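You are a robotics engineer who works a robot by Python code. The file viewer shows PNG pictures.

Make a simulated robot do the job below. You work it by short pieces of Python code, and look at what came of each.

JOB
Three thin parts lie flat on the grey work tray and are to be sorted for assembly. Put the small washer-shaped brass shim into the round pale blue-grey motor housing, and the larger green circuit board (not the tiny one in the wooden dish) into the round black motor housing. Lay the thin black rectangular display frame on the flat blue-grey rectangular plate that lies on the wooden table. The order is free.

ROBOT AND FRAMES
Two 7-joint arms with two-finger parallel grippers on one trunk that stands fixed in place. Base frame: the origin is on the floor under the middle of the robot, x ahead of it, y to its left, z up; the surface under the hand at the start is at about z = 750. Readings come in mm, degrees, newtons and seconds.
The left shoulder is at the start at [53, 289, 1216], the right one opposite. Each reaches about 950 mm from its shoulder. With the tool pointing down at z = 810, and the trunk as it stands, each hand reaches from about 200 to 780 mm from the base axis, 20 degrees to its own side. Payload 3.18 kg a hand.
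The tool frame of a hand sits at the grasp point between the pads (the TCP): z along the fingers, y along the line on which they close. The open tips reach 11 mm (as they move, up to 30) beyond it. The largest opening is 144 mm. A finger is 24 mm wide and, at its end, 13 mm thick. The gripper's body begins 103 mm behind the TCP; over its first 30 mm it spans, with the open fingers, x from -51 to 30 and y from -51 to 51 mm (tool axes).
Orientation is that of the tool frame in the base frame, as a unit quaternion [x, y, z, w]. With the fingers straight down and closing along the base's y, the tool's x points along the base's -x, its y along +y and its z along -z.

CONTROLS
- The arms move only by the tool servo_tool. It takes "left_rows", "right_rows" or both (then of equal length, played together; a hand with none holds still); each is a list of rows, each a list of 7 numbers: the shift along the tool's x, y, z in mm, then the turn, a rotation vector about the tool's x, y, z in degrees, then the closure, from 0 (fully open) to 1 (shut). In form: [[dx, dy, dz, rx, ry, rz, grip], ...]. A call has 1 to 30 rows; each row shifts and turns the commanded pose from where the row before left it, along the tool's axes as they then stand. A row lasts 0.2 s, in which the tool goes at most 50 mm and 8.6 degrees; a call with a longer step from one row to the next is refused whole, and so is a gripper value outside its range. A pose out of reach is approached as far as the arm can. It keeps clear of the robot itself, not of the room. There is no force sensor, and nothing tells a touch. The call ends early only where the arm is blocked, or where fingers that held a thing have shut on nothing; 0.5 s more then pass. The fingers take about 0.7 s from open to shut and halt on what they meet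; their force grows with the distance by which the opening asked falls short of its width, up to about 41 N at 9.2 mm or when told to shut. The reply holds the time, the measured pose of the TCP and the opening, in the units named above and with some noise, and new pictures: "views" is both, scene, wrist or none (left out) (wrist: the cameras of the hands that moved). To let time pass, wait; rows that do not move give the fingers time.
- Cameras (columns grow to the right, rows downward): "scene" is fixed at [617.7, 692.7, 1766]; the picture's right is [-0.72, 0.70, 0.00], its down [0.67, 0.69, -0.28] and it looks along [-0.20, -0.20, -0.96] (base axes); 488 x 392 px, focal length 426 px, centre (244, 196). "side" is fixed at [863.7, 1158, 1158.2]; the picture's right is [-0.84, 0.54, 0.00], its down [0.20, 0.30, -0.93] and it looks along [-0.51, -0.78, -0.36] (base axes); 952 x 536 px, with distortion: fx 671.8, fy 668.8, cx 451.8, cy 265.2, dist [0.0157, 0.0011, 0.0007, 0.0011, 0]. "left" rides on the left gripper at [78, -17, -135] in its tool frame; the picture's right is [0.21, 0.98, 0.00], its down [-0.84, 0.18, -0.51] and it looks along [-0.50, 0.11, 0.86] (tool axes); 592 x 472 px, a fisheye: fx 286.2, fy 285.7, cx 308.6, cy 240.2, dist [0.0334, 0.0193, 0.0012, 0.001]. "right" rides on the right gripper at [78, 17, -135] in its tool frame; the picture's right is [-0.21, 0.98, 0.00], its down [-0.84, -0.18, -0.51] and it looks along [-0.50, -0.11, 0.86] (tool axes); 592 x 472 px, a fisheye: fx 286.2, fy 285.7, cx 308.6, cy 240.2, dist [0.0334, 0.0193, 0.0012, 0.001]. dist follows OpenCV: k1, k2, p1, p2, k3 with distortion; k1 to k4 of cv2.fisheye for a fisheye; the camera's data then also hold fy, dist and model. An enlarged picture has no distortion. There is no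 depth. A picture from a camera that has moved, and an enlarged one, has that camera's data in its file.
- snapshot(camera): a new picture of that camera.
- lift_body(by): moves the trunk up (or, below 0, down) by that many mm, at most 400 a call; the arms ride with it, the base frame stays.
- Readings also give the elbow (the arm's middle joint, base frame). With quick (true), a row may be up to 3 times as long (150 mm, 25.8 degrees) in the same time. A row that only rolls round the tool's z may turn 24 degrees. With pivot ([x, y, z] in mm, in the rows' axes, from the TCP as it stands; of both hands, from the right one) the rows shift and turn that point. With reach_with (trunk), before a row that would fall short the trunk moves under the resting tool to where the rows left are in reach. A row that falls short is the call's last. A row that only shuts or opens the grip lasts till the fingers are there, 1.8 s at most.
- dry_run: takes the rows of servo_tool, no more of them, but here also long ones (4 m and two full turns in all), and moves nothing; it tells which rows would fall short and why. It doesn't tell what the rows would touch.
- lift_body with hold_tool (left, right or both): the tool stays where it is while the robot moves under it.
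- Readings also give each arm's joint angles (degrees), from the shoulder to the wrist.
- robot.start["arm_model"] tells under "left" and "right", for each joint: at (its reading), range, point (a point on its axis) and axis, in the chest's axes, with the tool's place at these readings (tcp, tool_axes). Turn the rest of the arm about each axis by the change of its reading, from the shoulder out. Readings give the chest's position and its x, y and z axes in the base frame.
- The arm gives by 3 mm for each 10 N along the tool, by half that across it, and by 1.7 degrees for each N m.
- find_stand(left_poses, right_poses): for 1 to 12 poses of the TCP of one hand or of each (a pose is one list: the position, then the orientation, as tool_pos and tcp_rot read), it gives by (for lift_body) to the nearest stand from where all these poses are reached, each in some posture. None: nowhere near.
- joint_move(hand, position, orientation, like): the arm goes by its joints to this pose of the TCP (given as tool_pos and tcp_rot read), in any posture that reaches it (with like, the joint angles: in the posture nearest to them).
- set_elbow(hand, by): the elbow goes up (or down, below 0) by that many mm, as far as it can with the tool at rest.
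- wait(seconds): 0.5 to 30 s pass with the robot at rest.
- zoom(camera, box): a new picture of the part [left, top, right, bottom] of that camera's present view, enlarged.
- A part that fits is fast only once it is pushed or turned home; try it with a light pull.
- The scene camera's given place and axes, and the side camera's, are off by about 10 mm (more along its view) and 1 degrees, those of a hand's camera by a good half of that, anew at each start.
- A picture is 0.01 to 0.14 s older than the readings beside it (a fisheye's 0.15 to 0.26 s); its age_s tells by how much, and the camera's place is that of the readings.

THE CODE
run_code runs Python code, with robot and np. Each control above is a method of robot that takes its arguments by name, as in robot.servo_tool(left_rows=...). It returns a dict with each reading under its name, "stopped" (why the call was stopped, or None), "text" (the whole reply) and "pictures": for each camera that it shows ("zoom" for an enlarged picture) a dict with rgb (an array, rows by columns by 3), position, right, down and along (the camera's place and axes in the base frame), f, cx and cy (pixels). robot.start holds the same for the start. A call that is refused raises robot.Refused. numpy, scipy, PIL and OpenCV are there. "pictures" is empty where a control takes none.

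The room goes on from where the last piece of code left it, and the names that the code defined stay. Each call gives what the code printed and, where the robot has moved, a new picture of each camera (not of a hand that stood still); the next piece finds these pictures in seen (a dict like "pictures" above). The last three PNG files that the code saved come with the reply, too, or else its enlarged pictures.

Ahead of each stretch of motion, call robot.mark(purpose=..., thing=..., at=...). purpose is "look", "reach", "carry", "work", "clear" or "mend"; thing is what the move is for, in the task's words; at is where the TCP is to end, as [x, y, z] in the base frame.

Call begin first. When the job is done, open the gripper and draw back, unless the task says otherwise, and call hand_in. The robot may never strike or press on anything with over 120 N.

Request:
begin()

```text
The code runs in /workdir/runs/start0.
t: 0.0
left_tool_pos: [189.1, 695.5, 1099.9]
left_tcp_rot: [0.001, 1.0, 0.0, 0.0]
left_gripper_width: 144.0
left_joint angles: [110.9, 15.2, 77.0, 110.9, 34.1, 109.4, 16.5]
left_elbow: [373.9, 413.6, 1338.2]
right_tool_pos: [493.2, 35.2, 1006.9]
right_tcp_rot: [0.0, 1.0, 0.0, 0.001]
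right_gripper_width: 143.7
right_joint angles: [101.0, 5.3, -95.8, 87.6, -112.0, 103.5, -130.9]
right_elbow: [411.9, -293.0, 1276.0]
trunk travel left (down, up): [-296.0, 74.0]
chest position: [32.7, -0.1, 1216.1]
chest axes: [[0.9999, 0.0, -0.0148], [0.0, 1.0, 0.0], [0.0148, 0.0, 0.9999]]
at 0 s; pictures: scene, right, left, side
```

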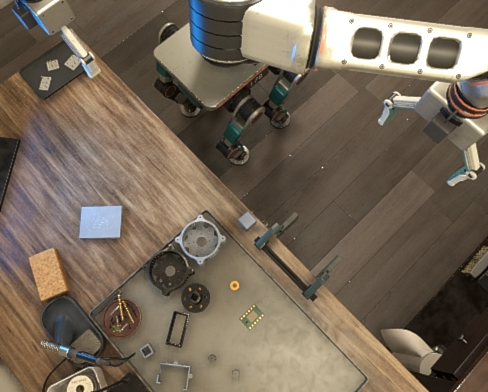

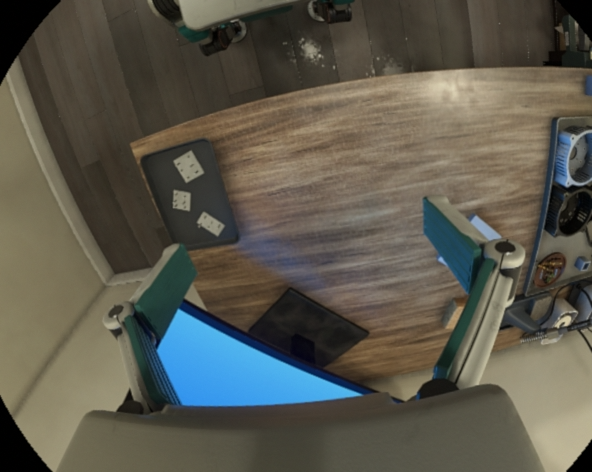

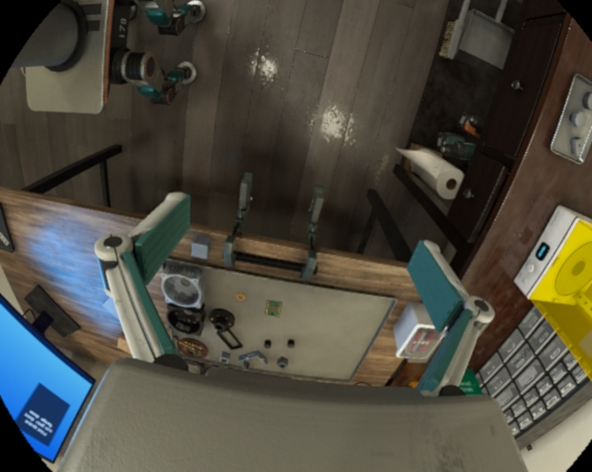

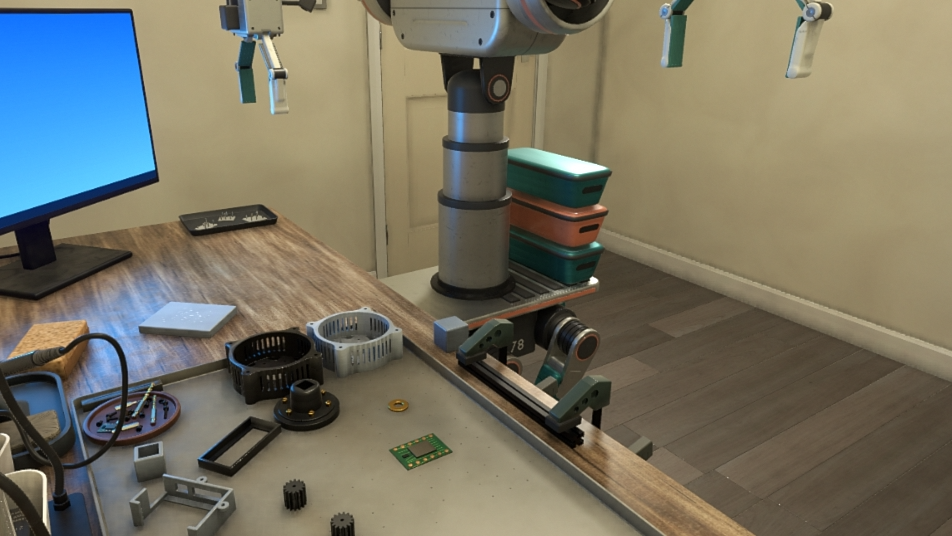

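```python
from PIL import Image
import cv2
print(robot.start.keys())
for k,v in robot.start['pictures'].items():
    print(k,{kk:(vv if kk!='rgb' else vv.shape) for kk,vv in v.items()})
print(robot.start['arm_model'])
z1=robot.zoom(camera='side',box=[160,280,480,520])
z2=robot.zoom(camera='scene',box=[130,200,290,360])
z3=robot.zoom(camera='scene',box=[60,180,160,260])
for z in (z1,z2,z3):
    print({kk:(vv if kk!='rgb' else vv.shape) for kk,vv in z['pictures']['zoom'].items()})
```

```text
dict_keys(['stopped', 'text', 't', 'left_tool_pos', 'left_tcp_rot', 'left_gripper_width', 'left_joint angles', 'left_elbow', 'right_tool_pos', 'right_tcp_rot', 'right_gripper_width', 'right_joint angles', 'right_elbow', 'trunk travel left (down, up)', 'chest position', 'chest axes', 'pictures', 'arm_model'])
scene {'position': array([ 617.7,  692.7, 1766. ]), 'right': array([-0.7188,  0.6952,  0.    ]), 'down': array([ 0.6671,  0.6898, -0.2815]), 'along': array([-0.1957, -0.2023, -0.9596]), 'f': 426.4, 'cx': 244.0, 'cy': 196.0, 'age_s': 0.1, 'rgb': (392, 488, 3)}
right {'position': array([ 415.3,   52.2, 1140.6]), 'right': array([2.097e-01, 9.778e-01, 5.000e-04]), 'down': array([ 0.8424, -0.1809,  0.5077]), 'along': array([ 0.4965, -0.1061, -0.8616]), 'f': 286.2, 'cx': 308.6, 'cy': 240.2, 'fy': 285.7, 'dist': array([0.0334, 0.0193, 0.0012, 0.001 ]), 'model': 'fisheye', 'age_s': 0.209, 'rgb': (472, 592, 3)}
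left {'position': array([ 111.7,  678.9, 1234.5]), 'right': array([-2.088e-01,  9.780e-01,  2.000e-04]), 'down': array([0.8422, 0.1797, 0.5084]), 'along': array([ 0.4971,  0.1063, -0.8612]), 'f': 286.2, 'cx': 308.6, 'cy': 240.2, 'fy': 285.7, 'dist': array([0.0334, 0.0193, 0.0012, 0.001 ]), 'model': 'fisheye', 'age_s': 0.166, 'rgb': (472, 592, 3)}
side {'position': array([ 863.7, 1158. , 1158.2]), 'right': array([-0.8399,  0.5428,  0.    ]), 'down': array([ 0.195 ,  0.3018, -0.9332]), 'along': array([-0.5065, -0.7838, -0.3593]), 'f': 671.8, 'cx': 451.8, 'cy': 265.2, 'fy': 668.8, 'dist': array([0.0157, 0.0011, 0.0007, 0.0011, 0.    ]), 'model': 'radial', 'age_s': 0.053, 'rgb': (536, 952, 3)}
{'left': {'at': [110.88, 15.15, 76.96, 110.9, 34.09, 109.37, 16.52], 'range': [[-66.0, 170.0], [-23.0, 147.0], [-147.0, 147.0], [2.0, 144.0], [-164.0, 164.0], [-164.0, 164.0], [-172.0, 172.0]], 'point': [[20.0, 215.6, 0.0], [20.0, 288.6, 0.0], [118.5, 317.1, 37.6], [338.3, 413.1, 129.0], [294.6, 515.7, 139.2], [153.1, 695.1, 136.8], [153.9, 695.1, 81.8]], 'axis': [[0.0, -1.0, 0.0], [-0.3564, 0.0, 0.9343], [-0.9018, -0.2614, -0.344], [-0.2921, -0.2178, 0.9313], [0.6191, -0.7853, 0.0106], [-0.2536, -0.8302, 0.4964], [-0.0148, -0.0001, 0.9999]], 'slides': [False, False, False, False, False, False, False], 'tcp': [156.8, 695.1, -114.1], 'tool_axes': [[-0.9999, 0.0, -0.0148], [0.0, 1.0, 0.0001], [0.0148, 0.0001, -0.9999]]}, 'right': {'at': [101.02, 5.34, -95.78, 87.64, -112.03, 103.45, -130.94], 'range': [[-66.0, 170.0], [-23.0, 147.0], [-147.0, 147.0], [2.0, 144.0], [-164.0, 164.0], [-164.0, 164.0], [-172.0, 172.0]], 'point': [[20.0, -215.6, 0.0], [20.0, -288.6, 0.0], [126.7, -298.7, 20.8], [379.2, -291.5, 66.7], [425.8, -189.6, 64.9], [460.1, 35.6, 48.1], [460.9, 35.6, -6.9]], 'axis': [[0.0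, -1.0, 0.0], [0.1911, 0.0, -0.9816], [0.9773, -0.093, 0.1903], [-0.1809, 0.1003, 0.9784], [0.1502, 0.9859, -0.0733], [-0.6463, 0.5679, -0.5097], [0.0149, 0.0002, -0.9999]], 'slides': [False, False, False, False, False, False, False], 'tcp': [463.8, 35.7, -202.8], 'tool_axes': [[-0.9999, 0.0005, -0.0149], [0.0005, 1.0, 0.0002], [0.0149, 0.0002, -0.9999]]}}
{'position': array([ 863.7, 1158. , 1158.2]), 'right': array([-0.8399,  0.5428,  0.    ]), 'down': array([ 0.195 ,  0.3018, -0.9332]), 'along': array([-0.5065, -0.7838, -0.3593]), 'f': 1499.9, 'cx': 769.6, 'cy': -33.0, 'age_s': 0.053, 'rgb': (537, 952, 3)}
{'position': array([ 617.7,  692.7, 1766. ]), 'right': array([-0.7188,  0.6952,  0.    ]), 'down': array([ 0.6671,  0.6898, -0.2815]), 'along': array([-0.1957, -0.2023, -0.9596]), 'f': 1044.7, 'cx': 327.3, 'cy': -9.8, 'age_s': 0.1, 'rgb': (392, 488, 3)}
{'position': array([ 617.7,  692.7, 1766. ]), 'right': array([-0.7188,  0.6952,  0.    ]), 'down': array([ 0.6671,  0.6898, -0.2815]), 'along': array([-0.1957, -0.2023, -0.9596]), 'f': 2080.8, 'cx': 897.9, 'cy': 78.9, 'age_s': 0.1, 'rgb': (392, 488, 3)}
at 0 s; pictures: 002_zoom.png, 003_zoom.png, 004_zoom.png
```

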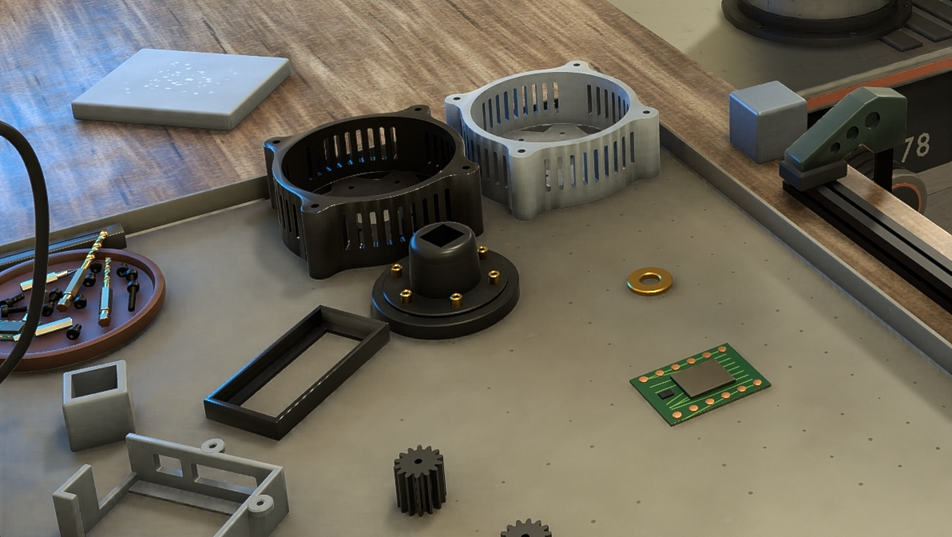

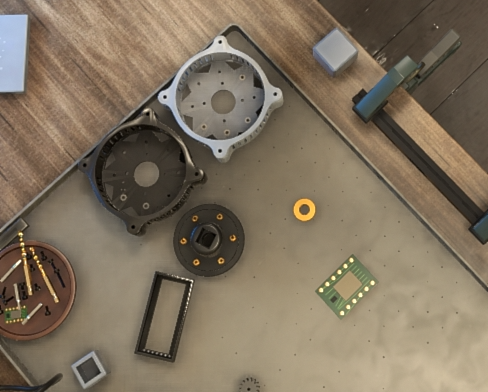

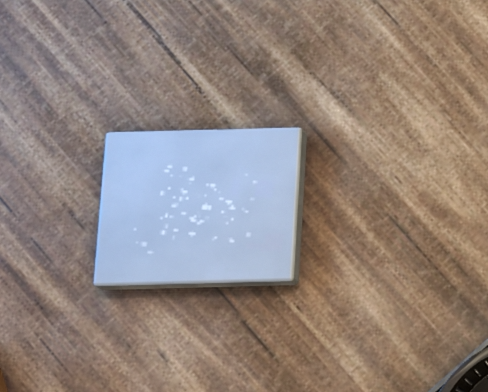

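```python
from scipy.spatial.transform import Rotation as Rot
from scipy.optimize import least_squares
def camR(p): return np.stack([p['right'],p['down'],p['along']],1)
def norm_xy(p,uv):
    uv=np.asarray(uv,float).reshape(-1,1,2)
    K=np.array([[p['f'],0,p['cx']],[0,p.get('fy',p['f']),p['cy']],[0,0,1]])
    m=p.get('model')
    if m=='fisheye': return cv2.fisheye.undistortPoints(uv,K,np.array(p['dist'],float)).reshape(-1,2)
    if m=='radial': return cv2.undistortPoints(uv,K,np.array(p['dist'],float)).reshape(-1,2)
    return (uv.reshape(-1,2)-[p['cx'],p['cy']])/p['f']
def ray(p,uv):
    xy=norm_xy(p,uv)[0]
    d=camR(p)@np.array([xy[0],xy[1],1.0]); return np.array(p['position'],float),d/np.linalg.norm(d)
def onz(p,uv,z):
    o,d=ray(p,uv); return o+d*(z-o[2])/d[2]
def proj(p,X):
    X=np.asarray(X,float).reshape(-1,3)
    c=(X-p['position'])@camR(p)
    K=np.array([[p['f'],0,p['cx']],[0,p.get('fy',p['f']),p['cy']],[0,0,1]])
    m=p.get('model')
    if m=='fisheye': return cv2.fisheye.projectPoints(c.reshape(-1,1,3),np.zeros(3),np.zeros(3),K,np.array(p['dist'],float))[0].reshape(-1,2)
    if m=='radial': return cv2.projectPoints(c,np.zeros(3),np.zeros(3),K,np.array(p['dist'],float))[0].reshape(-1,2)
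    return c[:,:2]/c[:,2:]*p['f']+[p['cx'],p['cy']]
def tri(obs):
    A=np.zeros((3,3));b=np.zeros(3);rs=[ray(p,uv) for p,uv in obs]
    for o,d in rs:
        M=np.eye(3)-np.outer(d,d);A+=M;b+=M@o
    X=np.linalg.solve(A,b)
    return X,[np.linalg.norm(np.cross(X-o,d)) for o,d in rs]
np.set_printoptions(precision=1,suppress=True,linewidth=150)
S1=z1['pictures']['zoom'];C1=z2['pictures']['zoom'];C2=z3['pictures']['zoom']
print('shim',tri([(S1,(650,278)),(C1,(304,209.5))]))
for n,a,b in [('b1',(629,380),(316,290)),('b2',(727,342),(353,254)),('b3',(772,385),(379,283)),('b4',(671,426),(341,319)),
 ('f1',(321,305),(157,271)),('f2',(389,323),(194,279)),('f3',(277,421),(174,362)),('f4',(204,400),(135,353))]:
    print(n,tri([(S1,a),(C1,b)]))
for n,a,b in [('p1',(141,49),(106,132)),('p2',(289,58),(302,127)),('p3',(231,113),(293,279)),('p4',(72,101),(94,284))]:
    print(n,tri([(S1,a),(C2,b)]))
za=robot.zoom(camera='side',box=[180,380,340,490])['pictures']['zoom']
zb=robot.zoom(camera='side',box=[340,385,500,480])['pictures']['zoom']
zc=robot.zoom(camera='left',box=[150,240,310,370])['pictures']['zoom']
```

```text
shim (array([580.7, 620.3, 768.7]), [np.float64(2.034352664696086), np.float64(2.0343526646962395)])
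b1 (array([623.2, 680.2, 765.5]), [np.float64(2.396392868923859), np.float64(2.3963928689239418)])
b2 (array([575.7, 681.1, 767.1]), [np.float64(1.8025128917400706), np.float64(1.8025128917402038)])
b3 (array([576. , 716.6, 766.6]), [np.float64(1.076911703422574), np.float64(1.0769117034222426)])
b4 (array([623.5, 714.9, 764.7]), [np.float64(1.360727611138841), np.float64(1.3607276111386741)])
f1 (array([717.7, 566.7, 773.5]), [np.float64(3.58119701145821), np.float64(3.581197011458293)])
f2 (array([697.3, 595.7, 773. ]), [np.float64(2.800947211862655), np.float64(2.8009472118625514)])
f3 (array([758.2, 636.8, 773. ]), [np.float64(2.7160699144633877), np.float64(2.716069914463356)])
f4 (array([778.9, 606.6, 772.5]), [np.float64(3.162882559788009), np.float64(3.162882559787997)])
p1 (array([722.2, 229. , 772.9]), [np.float64(7.238032087739688), np.float64(7.238032087739815)])
p2 (array([650. , 294.9, 774.3]), [np.float64(6.364840248919265), np.float64(6.364840248919041)])
p3 (array([700.5, 351.2, 774.1]), [np.float64(5.179168618040825), np.float64(5.179168618040592)])
p4 (array([772.5, 286.1, 773.8]), [np.float64(6.350148968898456), np.float64(6.350148968898307)])
at 0 s; pictures: 005_zoom.png, 006_zoom.png, 007_zoom.png
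```

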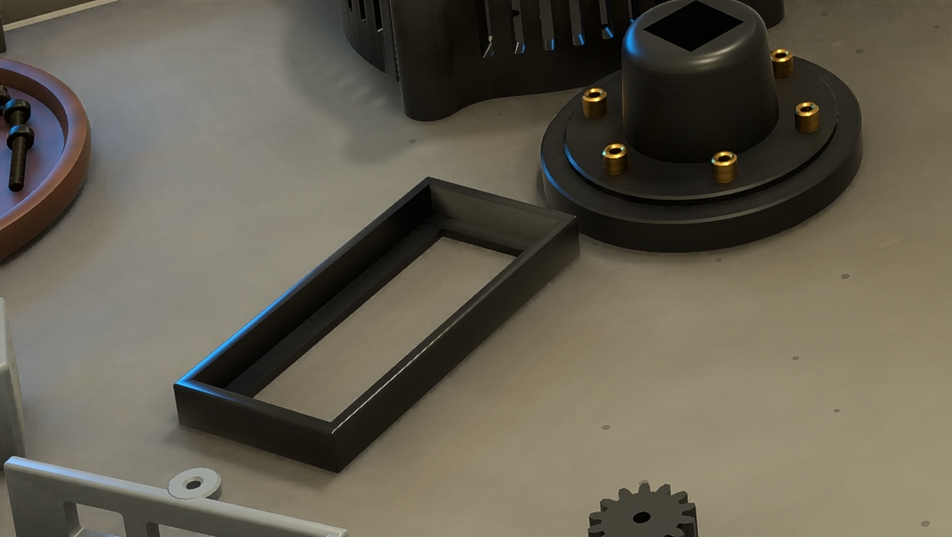

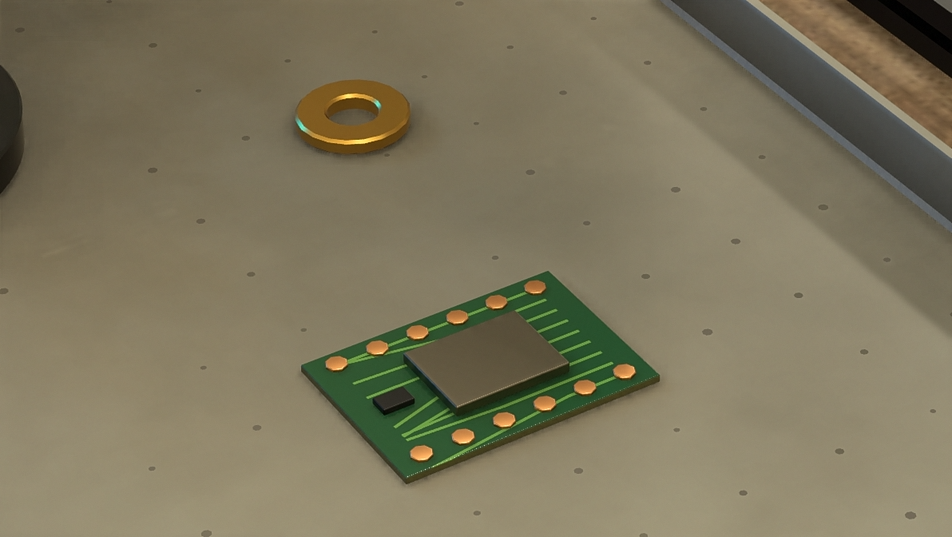

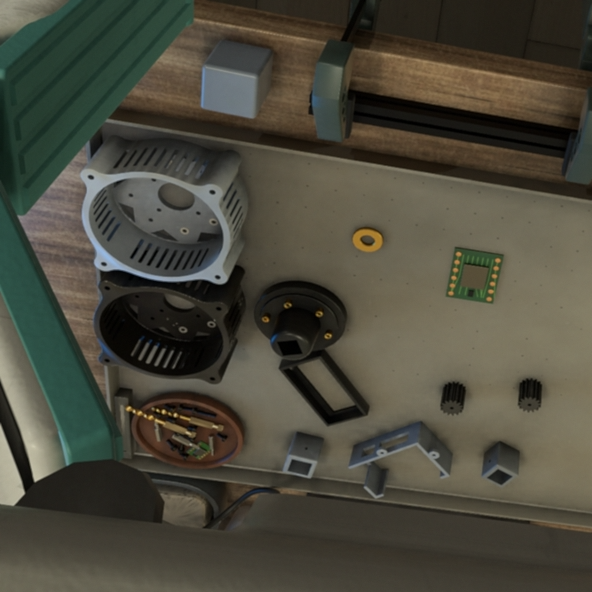

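```python
def Rdown(yaw):  # yaw about base z from the start orientation
    return Rot.from_euler('z',yaw,degrees=True)*Rot.from_quat([0,1,0,0])
def pose(p,R): return list(map(float,p))+list(map(float,R.as_quat()))
tests={'shim':pose([581,620,790],Rdown(0)),'board':pose([600,698,790],Rdown(0)),'frame':pose([738,601,790],Rdown(34)),'plate':pose([711,290,800],Rdown(-42)),
'h1':pose([570,490,800],Rdown(0)),'h2':pose([665,490,800],Rdown(0))}
for k,v in tests.items():
    print(k,robot.find_stand(left_poses=[v])['text'])
print(robot.find_stand(left_poses=list(tests.values()))['text'])
zd=robot.zoom(camera='side',box=[640,0,850,100])['pictures']['zoom']
ze=robot.zoom(camera='side',box=[215,295,415,410])['pictures']['zoom']
zf=robot.zoom(camera='scene',box=[140,208,235,300])['pictures']['zoom']
```

```text
shim by: -200.0
board by: -200.0
frame by: -200.0
plate by: -200.0
h1 by: -100.0
h2 by: -200.0
by: -200.0
at 0 s; pictures: scene, side, 015_zoom.png, 016_zoom.png, 017_zoom.png
```

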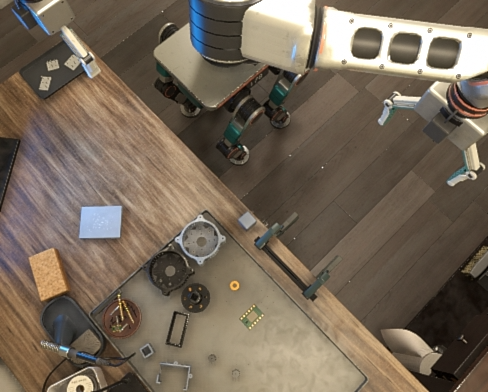

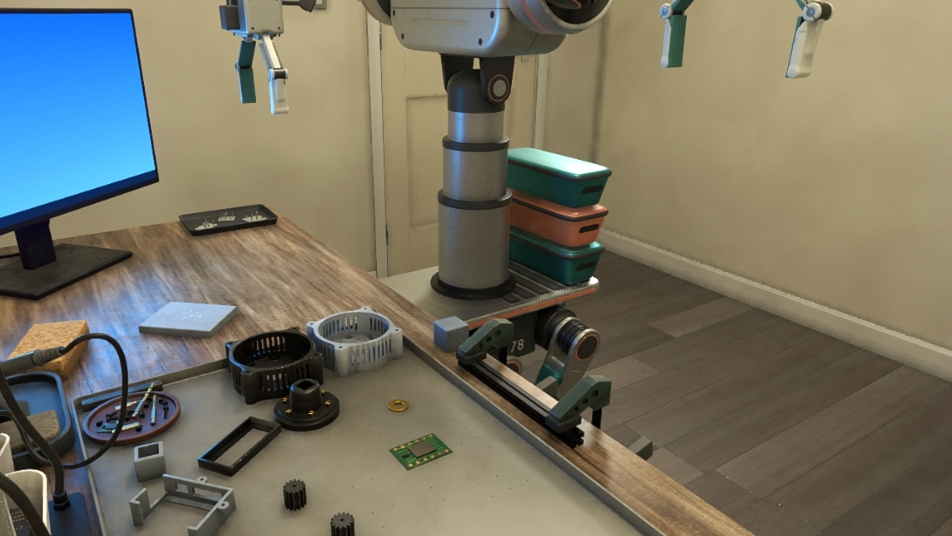

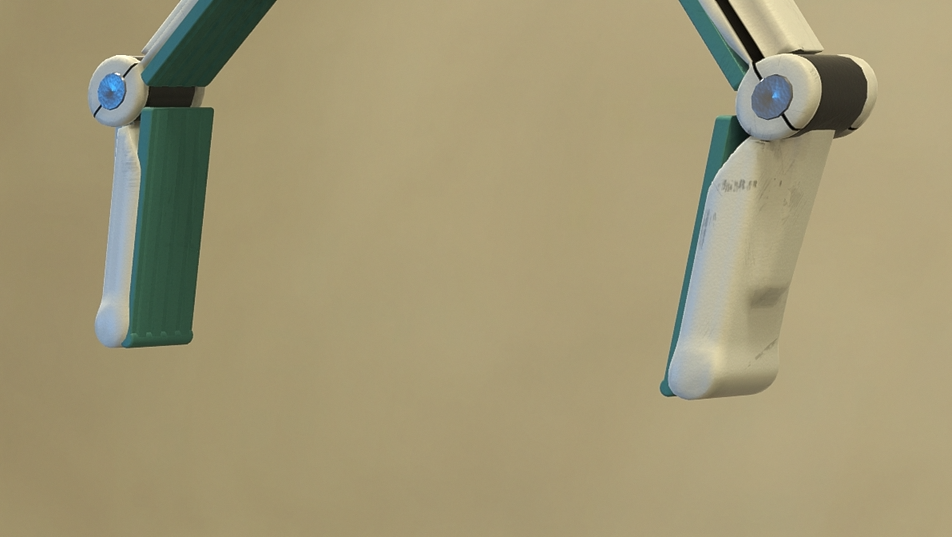

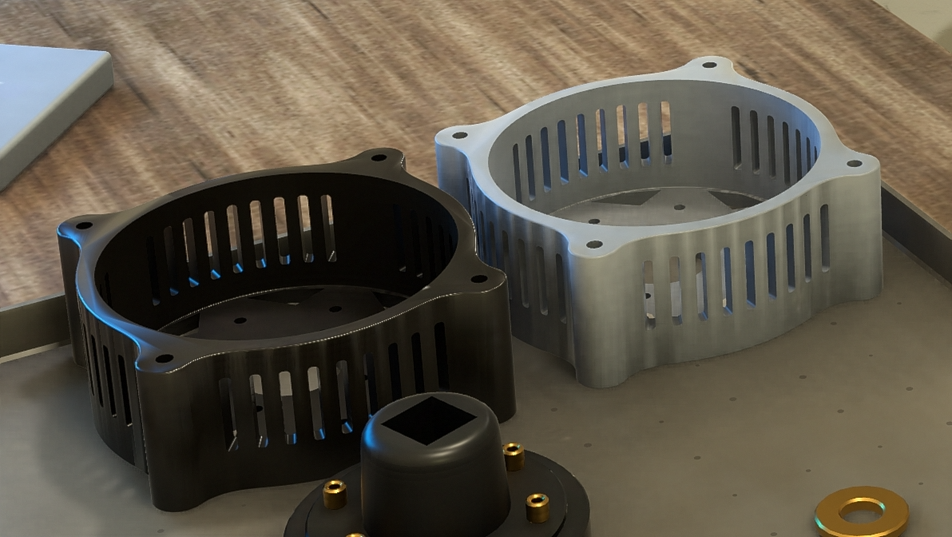

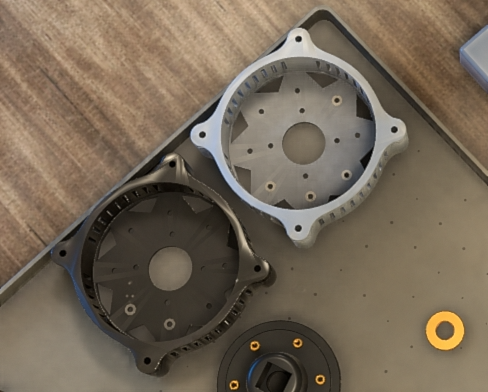

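```python
zg=robot.zoom(camera='left',box=[155,262,255,352])['pictures']['zoom']
zh=robot.zoom(camera='right',box=[500,110,592,260])['pictures']['zoom']
zi=robot.zoom(camera='side',box=[190,30,350,125])['pictures']['zoom']
for z in (zg,zh,zi): print({kk:(vv if kk!='rgb' else vv.shape) for kk,vv in z.items()})
```

```text
{'position': array([ 111.7,  678.9, 1234.5]), 'right': array([-0.2,  1. ,  0. ]), 'down': array([0.8, 0.2, 0.5]), 'along': array([ 0.5,  0.1, -0.9]), 'f': 1383.1, 'cx': 853.8, 'cy': -69.1, 'age_s': 0.166, 'rgb': (592, 592, 3)}
{'position': array([ 415.3,   52.2, 1140.6]), 'right': array([0.2, 1. , 0. ]), 'down': array([ 0.8, -0.2,  0.5]), 'along': array([ 0.5, -0.1, -0.9]), 'f': 747.8, 'cx': -556.8, 'cy': 519.0, 'age_s': 0.209, 'rgb': (592, 592, 3)}
{'position': array([ 863.7, 1158. , 1158.2]), 'right': array([-0.8,  0.5,  0. ]), 'down': array([ 0.2,  0.3, -0.9]), 'along': array([-0.5, -0.8, -0.4]), 'f': 3783.2, 'cx': 1498.4, 'cy': 1328.8, 'age_s': 0.053, 'rgb': (537, 952, 3)}
at 0 s; pictures: 019_zoom.png, 020_zoom.png, 021_zoom.png
```

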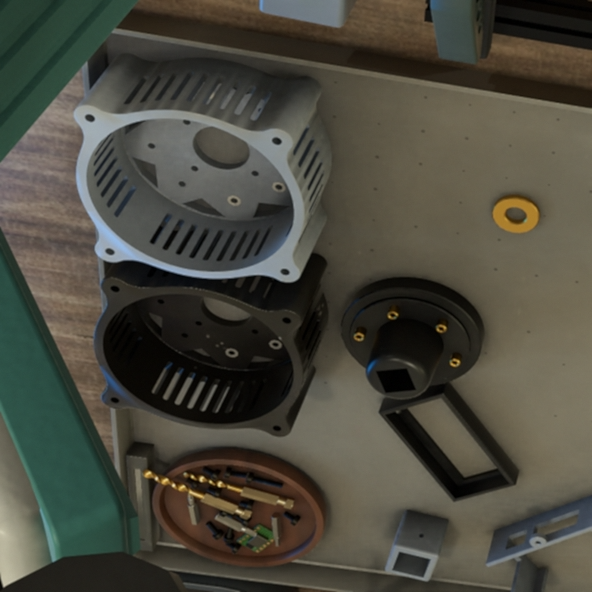

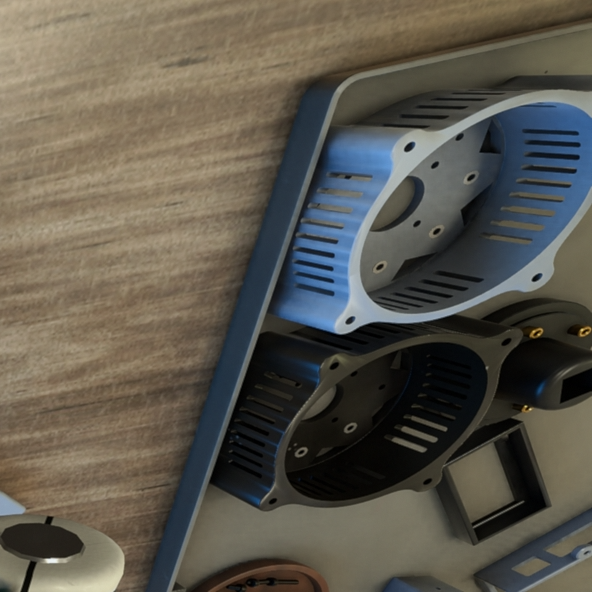

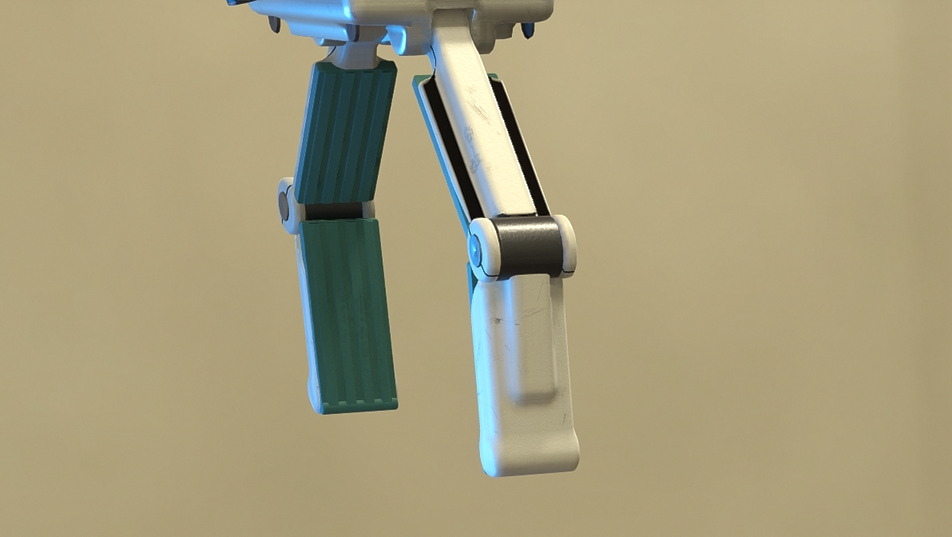

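```python
zj=robot.zoom(camera='scene',box=[368,85,488,195])['pictures']['zoom']
zk=robot.zoom(camera='side',box=[110,270,270,360])['pictures']['zoom']
zl=robot.zoom(camera='left',box=[210,280,310,370])['pictures']['zoom']
```

```text
at 0 s; pictures: 022_zoom.png, 023_zoom.png, 024_zoom.png
```

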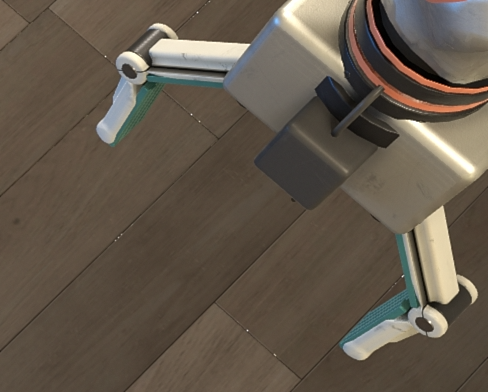

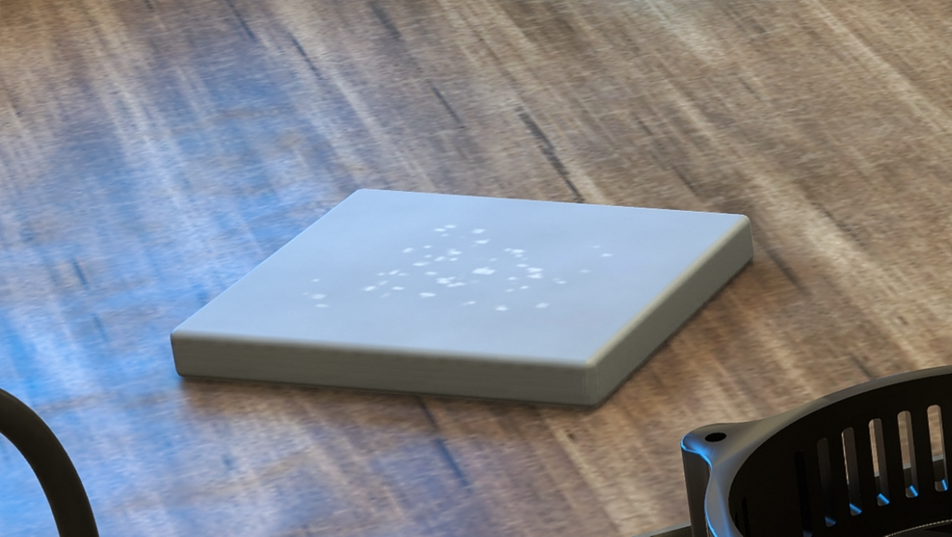

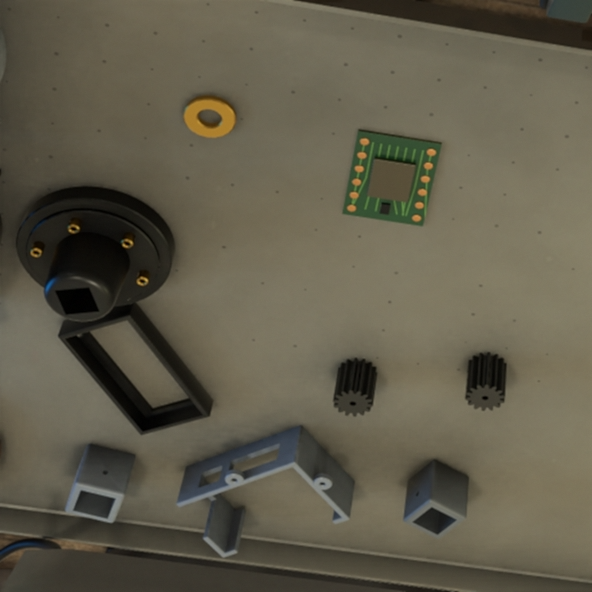

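```python
zm=robot.zoom(camera='left',box=[90,180,200,290])['pictures']['zoom']
zn=robot.zoom(camera='left',box=[395,228,505,338])['pictures']['zoom']
zo=robot.zoom(camera='scene',box=[10,0,130,100])['pictures']['zoom']
```

```text
at 0 s; pictures: 025_zoom.png, 026_zoom.png, 027_zoom.png
```

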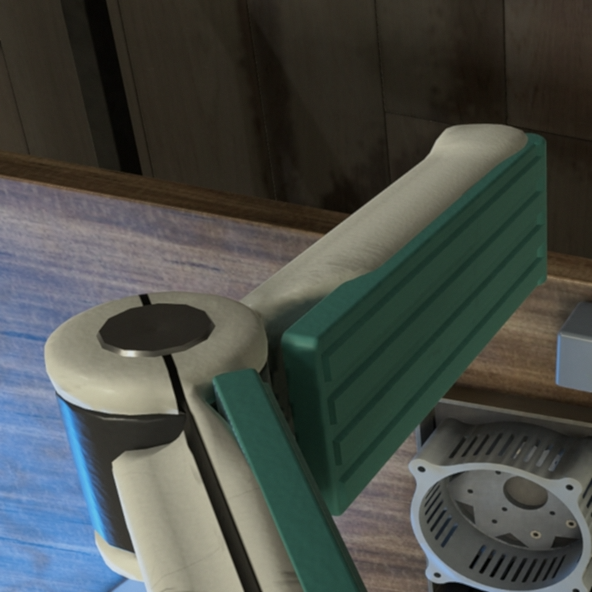

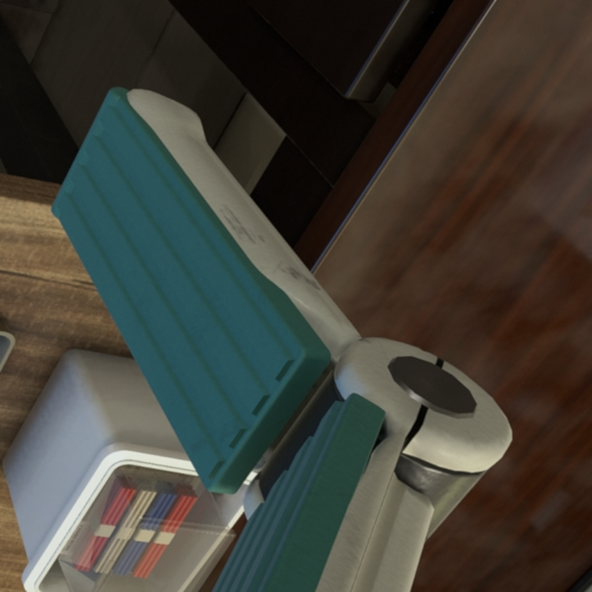

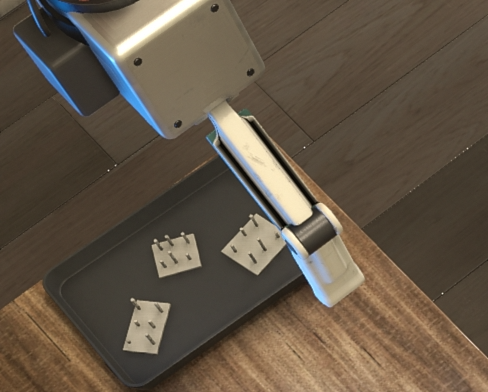

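```python
st=robot.start
def TP(r,h='left'): return np.array(r[h+'_tool_pos'],float),Rot.from_quat(r[h+'_tcp_rot'])
TL0=TP(st);TR0=TP(st,'right')
OBS=[]  # (cam, pic, name, uv, sigma px)
def add(cam,p,d,s=1.5):
    for n,uv in d.items(): OBS.append((cam,p,n,uv,s))
add('scene',zf,dict(A1=(298,38),A2=(395,129),A3=(298,228),A4=(202,134),B1=(172,164),B2=(257,268),B3=(147,360),B4=(63,253),shim=(445,330)),1)
add('side',ze,dict(A1=(709,64),A2=(855,163),A3=(594,244),A4=(460,135),B1=(379,157),B2=(480,279),B3=(164,358),B4=(84,225)))
add('left',zg,dict(A1=(90,118),A2=(277,141),A3=(287,271),A4=(109,252),B1=(114,288),B2=(287,320),B3=(277,428),B4=(113,400),shim=(516,216)))
add('right',zh,dict(A1=(409,147),A4=(350,320),A3=(537,277),B1=(333,365),B2=(507,341),B3=(427,481),B4=(273,501)))
add('side',zb,dict(shim=(352.5,110),b1=(301,367),b2=(548,271),b3=(660,376),b4=(407,479)))
add('left',zl,dict(shim=(209,118),b1=(343,213),b2=(359,130),b3=(441,142),b4=(424,225),f1=(59,336),f3=(209,415),f4=(141,433)))
add('side',za,dict(f1=(428,177),f2=(578,215),f3=(333,435),f4=(174,384)))
add('right',zh,dict(f3=(551,505),f4=(472,545)))
add('scene',C1,dict(b1=(316,290),b2=(353,254),b3=(379,283),b4=(341,319),f1=(157,271),f2=(194,279),f3=(174,362),f4=(135,353)),1.2)
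add('side',zk,dict(p1=(359,188),p2=(750,215),p3=(593,364),p4=(170,333)),3)
add('scene',C2,dict(p1=(106,132),p2=(302,127),p3=(293,279),p4=(94,284)),1.5)
TOBS=[] # (cam,pic,toolpose,name,sign,uv,s)
def addt(cam,p,T,lst,s=2):
    for n,sx,sy,uv in lst: TOBS.append((cam,p,T,n,sx,sy,uv,s))
addt('side',zd,TL0,[('tip',-1,-1,(125,346)),('tip',1,-1,(192,342)),('tip',-1,1,(661,393)),('kn',-1,-1,(111,91)),('kn',-1,1,(770,96))],2.5)
addt('side',zi,TR0,[('tip',-1,-1,(323,413)),('tip',1,-1,(398,409)),('kn',-1,-1,(283,205)),('kn',-1,1,(474,250))],2.5)
addt('scene',zj,TL0,[('kn',-1,-1,(129,71)),('kn',-1,1,(424,324))],1.5)
addt('scene',zo,TR0,[('kn',-1,1,(291,245))],3)
addt('left',zm,TL0,[('tip',1,-1,(545,138)),('tip',-1,-1,(546,282)),('kn',1,-1,(156,327))],3)
addt('left',zn,TL0,[('tip',1,1,(112,88)),('tip',-1,1,(52,209)),('kn',1,1,(433,384))],3)
CAMS=['scene','side','left','right']
def corr(p,c):
    q=dict(p);R=camR(p);U,_,Vt=np.linalg.svd(R);R=U@Vt
    q['position']=np.array(p['position'])+R@c[3:]
    R2=R@Rot.from_rotvec(np.radians(c[:3])).as_matrix()
    q['right'],q['down'],q['along']=R2.T;return q
def rproj(q,X,uv):
    c=(X-q['position'])@camR(q);return (c[:2]/c[2]-uv)*q['f']
LEVEL=[['A1','A2','A3','A4','B1','B2','B3','B4'],['b1','b2','b3','b4'],['f1','f2','f3','f4'],['p1','p2','p3','p4']]
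def BA(verbose=True):
    global CC,PT,TPT,PC
    names=sorted({o[2] for o in OBS})
    P0=np.array([tri([(o[1],o[3]) for o in OBS if o[2]==n])[0] for n in names])
    key=lambda cam,p:(cam,p.get('key',0))
    keys=sorted({key(o[0],o[1]) for o in OBS+TOBS if o[0]=='left'})
    nx=[norm_xy(o[1],o[3])[0] for o in OBS];nt=[norm_xy(o[1],o[6])[0] for o in TOBS]
    def unpack(x):
        return dict(zip(CAMS,x[:24].reshape(4,6))),dict(tip=x[24:27],kn=x[27:30]),dict(zip(keys,x[30:30+6*len(keys)].reshape(-1,6))),dict(zip(names,x[30+6*len(keys):].reshape(-1,3)))
    def res(x):
        cc,tp,pc,pt=unpack(x);r=[];cache={}
        def Q(cam,p,pose_noise=True):
            k=(id(p),pose_noise)
            if k not in cache:
                c=cc[cam]+(pc[key(cam,p)] if cam=='left' and pose_noise else 0);cache[k]=corr(p,c)
            return cache[k]
        for o,u in zip(OBS,nx): r+=list(rproj(Q(o[0],o[1]),pt[o[2]],u)/o[4])
        for o,u in zip(TOBS,nt):
            X=o[2][0]+o[2][1].apply(tp[o[3]]*[o[4],o[5],1]);r+=list(rproj(Q(o[0],o[1],False),X,u)/o[7])
        for c in CAMS:
            s=np.array([.7,.7,.7,7,7,12]) if c in('scene','side') else np.array([.4,.4,.4,4,4,6]);r+=list(cc[c]/s)
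        for k in keys: r+=list(pc[k]/[.06,.06,.06,.3,.3,.3])
        r+=list((tp['tip']-[11,72,10.5])/[2,.5,.7])
        for g in LEVEL:
            z=np.array([pt[n][2] for n in g if n in pt]);r+=list((z-z.mean())/.25)
        return np.array(r)
    x0=np.r_[np.zeros(24),11,72,11,15,82,-55,np.zeros(6*len(keys)),P0.ravel()]
    s=least_squares(res,x0,loss='soft_l1',x_scale='jac',max_nfev=40)
    CC,TPT,PC,PT=unpack(s.x);r=res(s.x)
    cov=np.linalg.inv(s.jac.T@s.jac);sd=unpack(np.sqrt(np.diag(cov)))
    np.set_printoptions(precision=2)
    if verbose:
        for c in CAMS: print(c,CC[c],sd[0][c])
        print(TPT)
        for n in names: print(n,PT[n],sd[3][n])
    print('rms',np.sqrt(np.mean(r**2)))
    for i,o in enumerate(OBS+TOBS):
        if np.abs(r[2*i:2*i+2]).max()>2: print('big',o[0],o[2] if i<len(OBS) else o[3:7],r[2*i:2*i+2])
BA()
```

```text
scene [  0.37   0.1   -0.38   1.67  -3.41 -19.53] [0.21 0.2  0.11 3.38 3.06 1.71]
side [ 0.03  0.77  0.07  2.02  6.46 -5.54] [0.11 0.11 0.07 2.17 2.02 1.26]
left [-0.27  0.12 -0.1   1.44 -3.06 -8.33] [0.14 0.13 0.09 0.48 0.59 0.87]
right [ 0.33 -0.06 -0.06  3.45 -1.82 -0.66] [0.26 0.2  0.22 2.54 2.44 2.67]
{'tip': array([12.02, 72.61, 10.5 ]), 'kn': array([ 13.76,  86.3 , -50.59])}
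A1 [521.18 447.25 790.12] [0.88 1.14 1.15]
A2 [517.15 522.89 790.14] [0.94 1.03 1.16]
A3 [592.6  526.71 790.1 ] [1.   1.12 1.18]
A4 [596.35 451.08 790.12] [0.93 1.2  1.16]
B1 [619.06 451.91 790.06] [0.95 1.24 1.17]
B2 [623.05 527.62 790.12] [1.03 1.14 1.18]
B3 [698.42 523.23 790.12] [1.1  1.22 1.21]
B4 [694.35 448.03 790.16] [1.01 1.34 1.19]
b1 [615.5  681.54 754.07] [1.26 1.02 1.32]
b2 [565.63 681.53 754.15] [1.22 0.97 1.3 ]
b3 [565.57 717.29 754.02] [1.28 0.93 1.31]
b4 [615.38 717.35 754.08] [1.31 0.97 1.32]
f1 [711.96 564.36 762.22] [1.21 1.31 1.4 ]
f2 [690.52 594.59 762.15] [1.25 1.32 1.41]
f3 [753.63 637.3  762.09] [1.35 1.23 1.41]
f4 [774.43 605.76 762.09] [1.32 1.28 1.41]
p1 [714.2  217.61 761.47] [0.95 1.98 1.31]
p2 [640.57 284.29 761.47] [0.98 1.77 1.31]
p3 [693.08 342.76 761.46] [1.01 1.7  1.31]
p4 [766.75 276.23 761.45] [1.   1.92 1.32]
shim [570.56 619.45 755.98] [1.11 0.99 1.25]
rms 0.3956400875748133
big side ('tip', -1, -1, (125, 346)) [ 2.03 -0.09]
at 0 s; pictures: none, as the robot has not moved
```

```python
def C(p,cam): return corr(p,CC[cam]+(PC.get((cam,p.get('key',0)),0) if cam=='left' else 0))
def zdrop(q,X,uv):
    zs=np.linspace(X[2]-60,X[2]+20,1601);P=np.c_[np.tile(X[:2],(len(zs),1)),zs]
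    e=np.linalg.norm(proj(q,P)-uv,axis=1);return zs[e.argmin()],e.min()
qb=C(zb,'side');qa=C(za,'side');qf=C(zf,'scene');qe=C(ze,'side');qg=C(zg,'left');qk=C(zk,'side');qh=C(zh,'right')
print('board bottom',zdrop(qb,PT['b4'],(407,485)))
print('frame bottom',zdrop(qa,PT['f3'],(338,473)),zdrop(qa,PT['f4'],(180,423)))
print('plate bottom',zdrop(qk,PT['p3'],(597,406)))
print('shim dia',np.linalg.norm(onz(qb,(296,114),755)-onz(qb,(410,112),755)),np.linalg.norm(onz(qf,(425.5,330),755)-onz(qf,(464.5,330),755)))
X=onz(qb,(353,141),756);print('shim bottom',zdrop(qb,X,(354,153)))
HA=np.mean([PT['A%d'%i] for i in range(1,5)],0);HB=np.mean([PT['B%d'%i] for i in range(1,5)],0);print(HA,HB)
for uv in [(489,160),(820,145)]: print('inner r',np.linalg.norm(onz(qe,uv,790.1)-HA))
for n,o in dict(boss1=[(qf,(270,187)),(qg,(234,200)),(qh,(380,267))],boss2=[(qf,(310.5,196)),(qg,(278,187)),(qh,(436,231))],h1=[(qf,(249.5,151)),(qg,(182,183))],h2=[(qf,(270.5,145.5)),(qg,(194,168))],h3=[(qf,(261.5,111.5)),(qg,(151,145)),(qe,(594,222))],h4=[(qf,(297,91)),(qe,(680,207))]).items():
    X,e=tri(o);print(n,X,X-HA,np.array(e))
for uv in [(282,143),(326,143),(304,121),(304,165),(337,100),(347,175)]: print(uv,onz(qf,uv,756)-HA)
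for uv in [(130,309),(169.5,324)]: print('B boss',uv,onz(qf,uv,757)-HB)
def rows_to(p0,R0,p1,R1,g0,g1,n):
    rows=[];p=np.array(p0,float);R=R0;rv=(R0.inv()*R1).as_rotvec()
    for i in range(1,n+1):
        s=i/n;pn=p0+(np.array(p1)-p0)*s;Rn=R0*Rot.from_rotvec(rv*s)
        rows.append(list(R.inv().apply(pn-p))+list(np.degrees((R.inv()*Rn).as_rotvec()))+[g0+(g1-g0)*s]);p,R=pn,Rn
    return [[float(x) for x in r] for r in rows]
print(robot.dry_run(left_rows=rows_to(*TL0,[570,619,860],Rdown(0),0,.7,12))['text'])
Image.fromarray(st['pictures']['right']['rgb']).resize((1184,944)).save('r.png')
Image.fromarray(st['pictures']['scene']['rgb']).resize((1220,980),Image.LANCZOS).save('s.png')
```

```text
board bottom (np.float64(752.8837993139035), np.float64(0.18397746972580584))
frame bottom (np.float64(753.3410550361577), np.float64(0.4411610038432865)) (np.float64(753.1430399262894), np.float64(0.33264894710426235))
plate bottom (np.float64(751.2075643772768), np.float64(1.2449350095671998))
shim dia 21.61103020701543 21.729523073282504
shim bottom (np.float64(753.35), np.float64(0.654863198821662))
[556.82 486.98 790.12] [658.72 487.7  790.12]
inner r 42.790947207382054
inner r 42.97918538764872
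boss1 [587.61 492.44 757.08] [ 30.79   5.46 -33.03] [0.28 0.36 0.18]
boss2 [574.64 512.19 757.33] [ 17.82  25.21 -32.79] [0.17 0.19 0.13]
h1 [582.5 468.9 756.4] [ 25.68 -18.08 -33.72] [0.04 0.04]
h2 [571.7  474.83 756.93] [ 14.88 -12.15 -33.19] [0.14 0.14]
h3 [562.18 456.38 756.76] [  5.36 -30.6  -33.36] [0.22 0.22 0.04]
h4 [539.25 461.96 757.26] [-17.57 -25.02 -32.86] [0.25 0.25]
(282, 143) [  9.13  -8.75 -34.12]
(326, 143) [ -9.1    8.66 -34.12]
(304, 121) [ -8.57  -9.55 -34.12]
(304, 165) [  8.54   9.4  -34.12]
(337, 100) [-30.59  -5.54 -34.12]
(347, 175) [ -5.34  30.6  -34.12]
B boss (130, 309) [ 31.1    2.02 -33.12]
B boss (169.5, 324) [ 20.56  23.46 -33.12]
every row is in reach
at 0 s; pictures: scene, side, r.png, s.png
```

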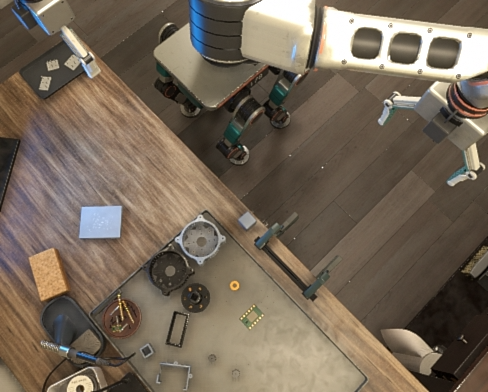

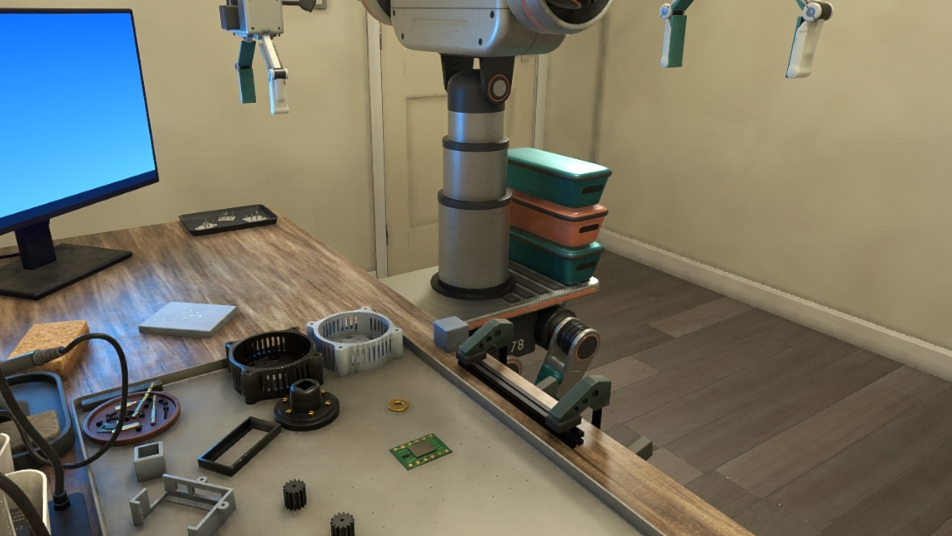

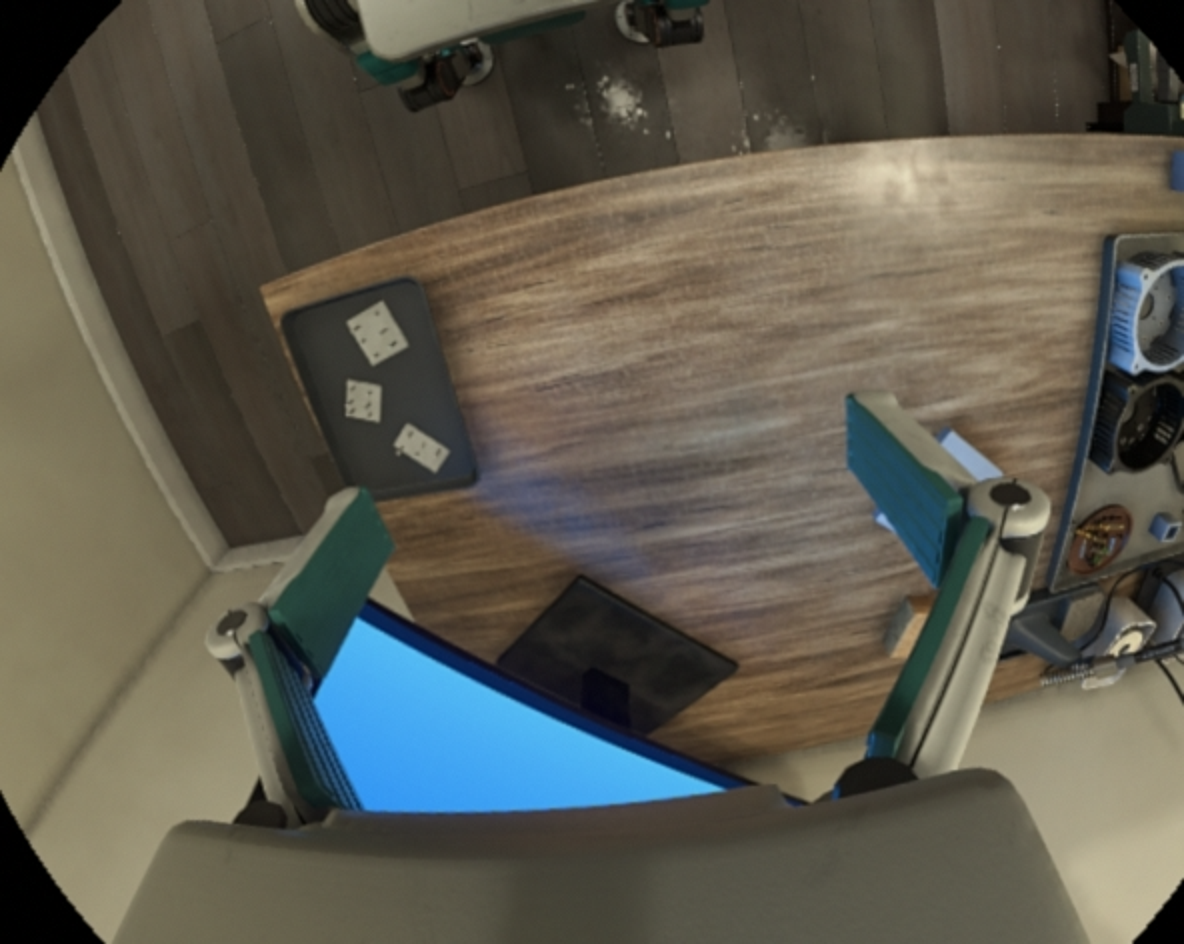

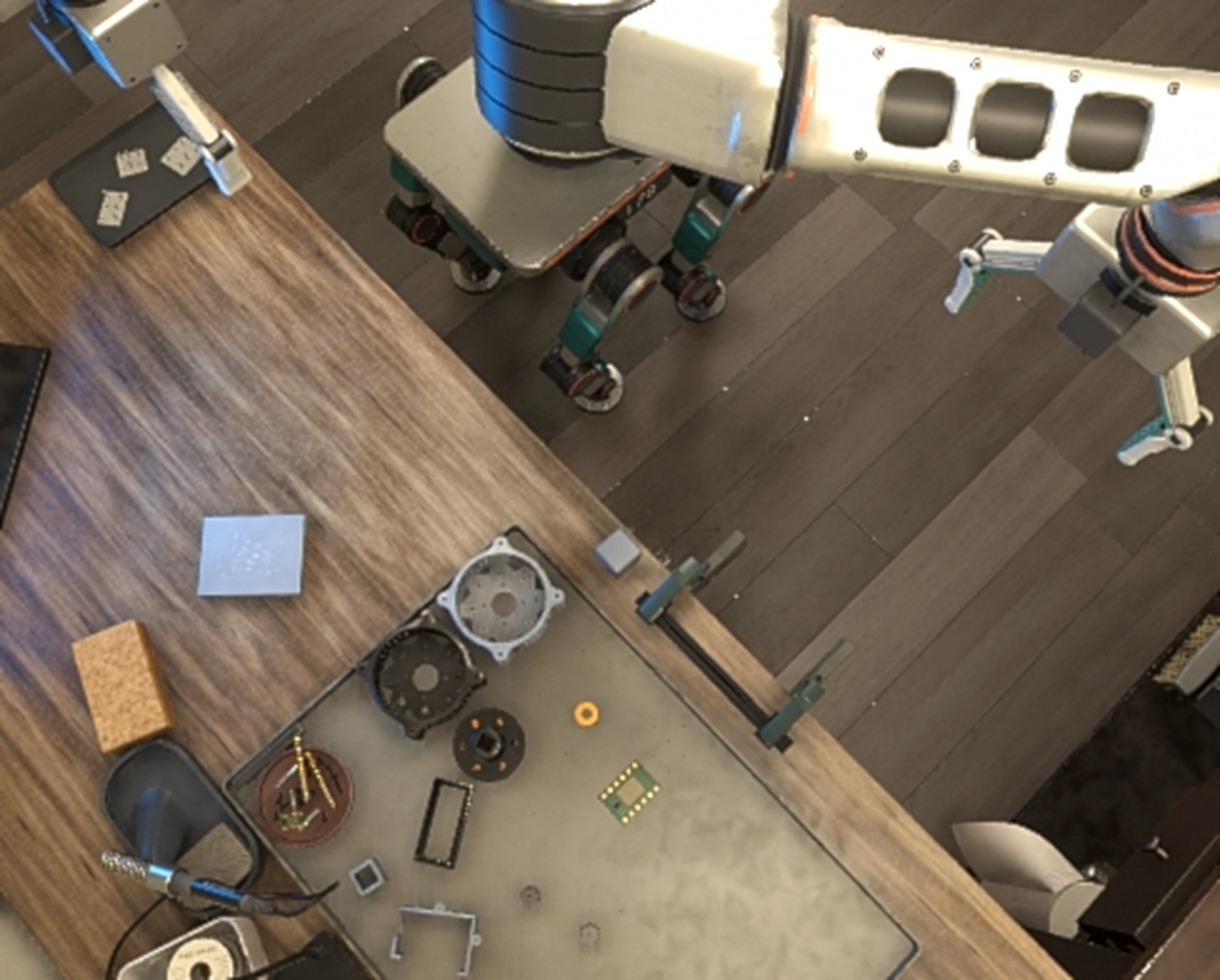

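```python
robot.mark(purpose='reach',thing='small washer-shaped brass shim',at=[571,619,782])
r=robot.lift_body(by=-200,hold_tool='right');print(r['text'])
```

```text
t: 3.9
left_tool_pos: [187.8, 695.1, 899.9]
left_tcp_rot: [0.001, 1.0, 0.0, 0.001]
left_gripper_width: 144.0
left_joint angles: [135.5, 28.0, 68.0, 114.3, 30.4, 120.6, -7.3]
left_elbow: [445.3, 483.6, 1098.3]
right_tool_pos: [493.3, 36.5, 1007.2]
right_tcp_rot: [0.0, 1.0, 0.0, 0.002]
right_gripper_width: 143.7
right_joint angles: [147.5, 5.3, -79.2, 91.5, -106.8, 126.5, -133.2]
right_elbow: [475.4, -294.3, 1177.9]
trunk travel left (down, up): [-96.0, 274.0]
chest position: [136.9, -0.6, 1015.5]
chest axes: [[0.8642, 0.0, -0.5032], [0.0, 1.0, 0.0], [0.5032, 0.0, 0.8642]]
at 4 s; pictures: scene, left, side
```

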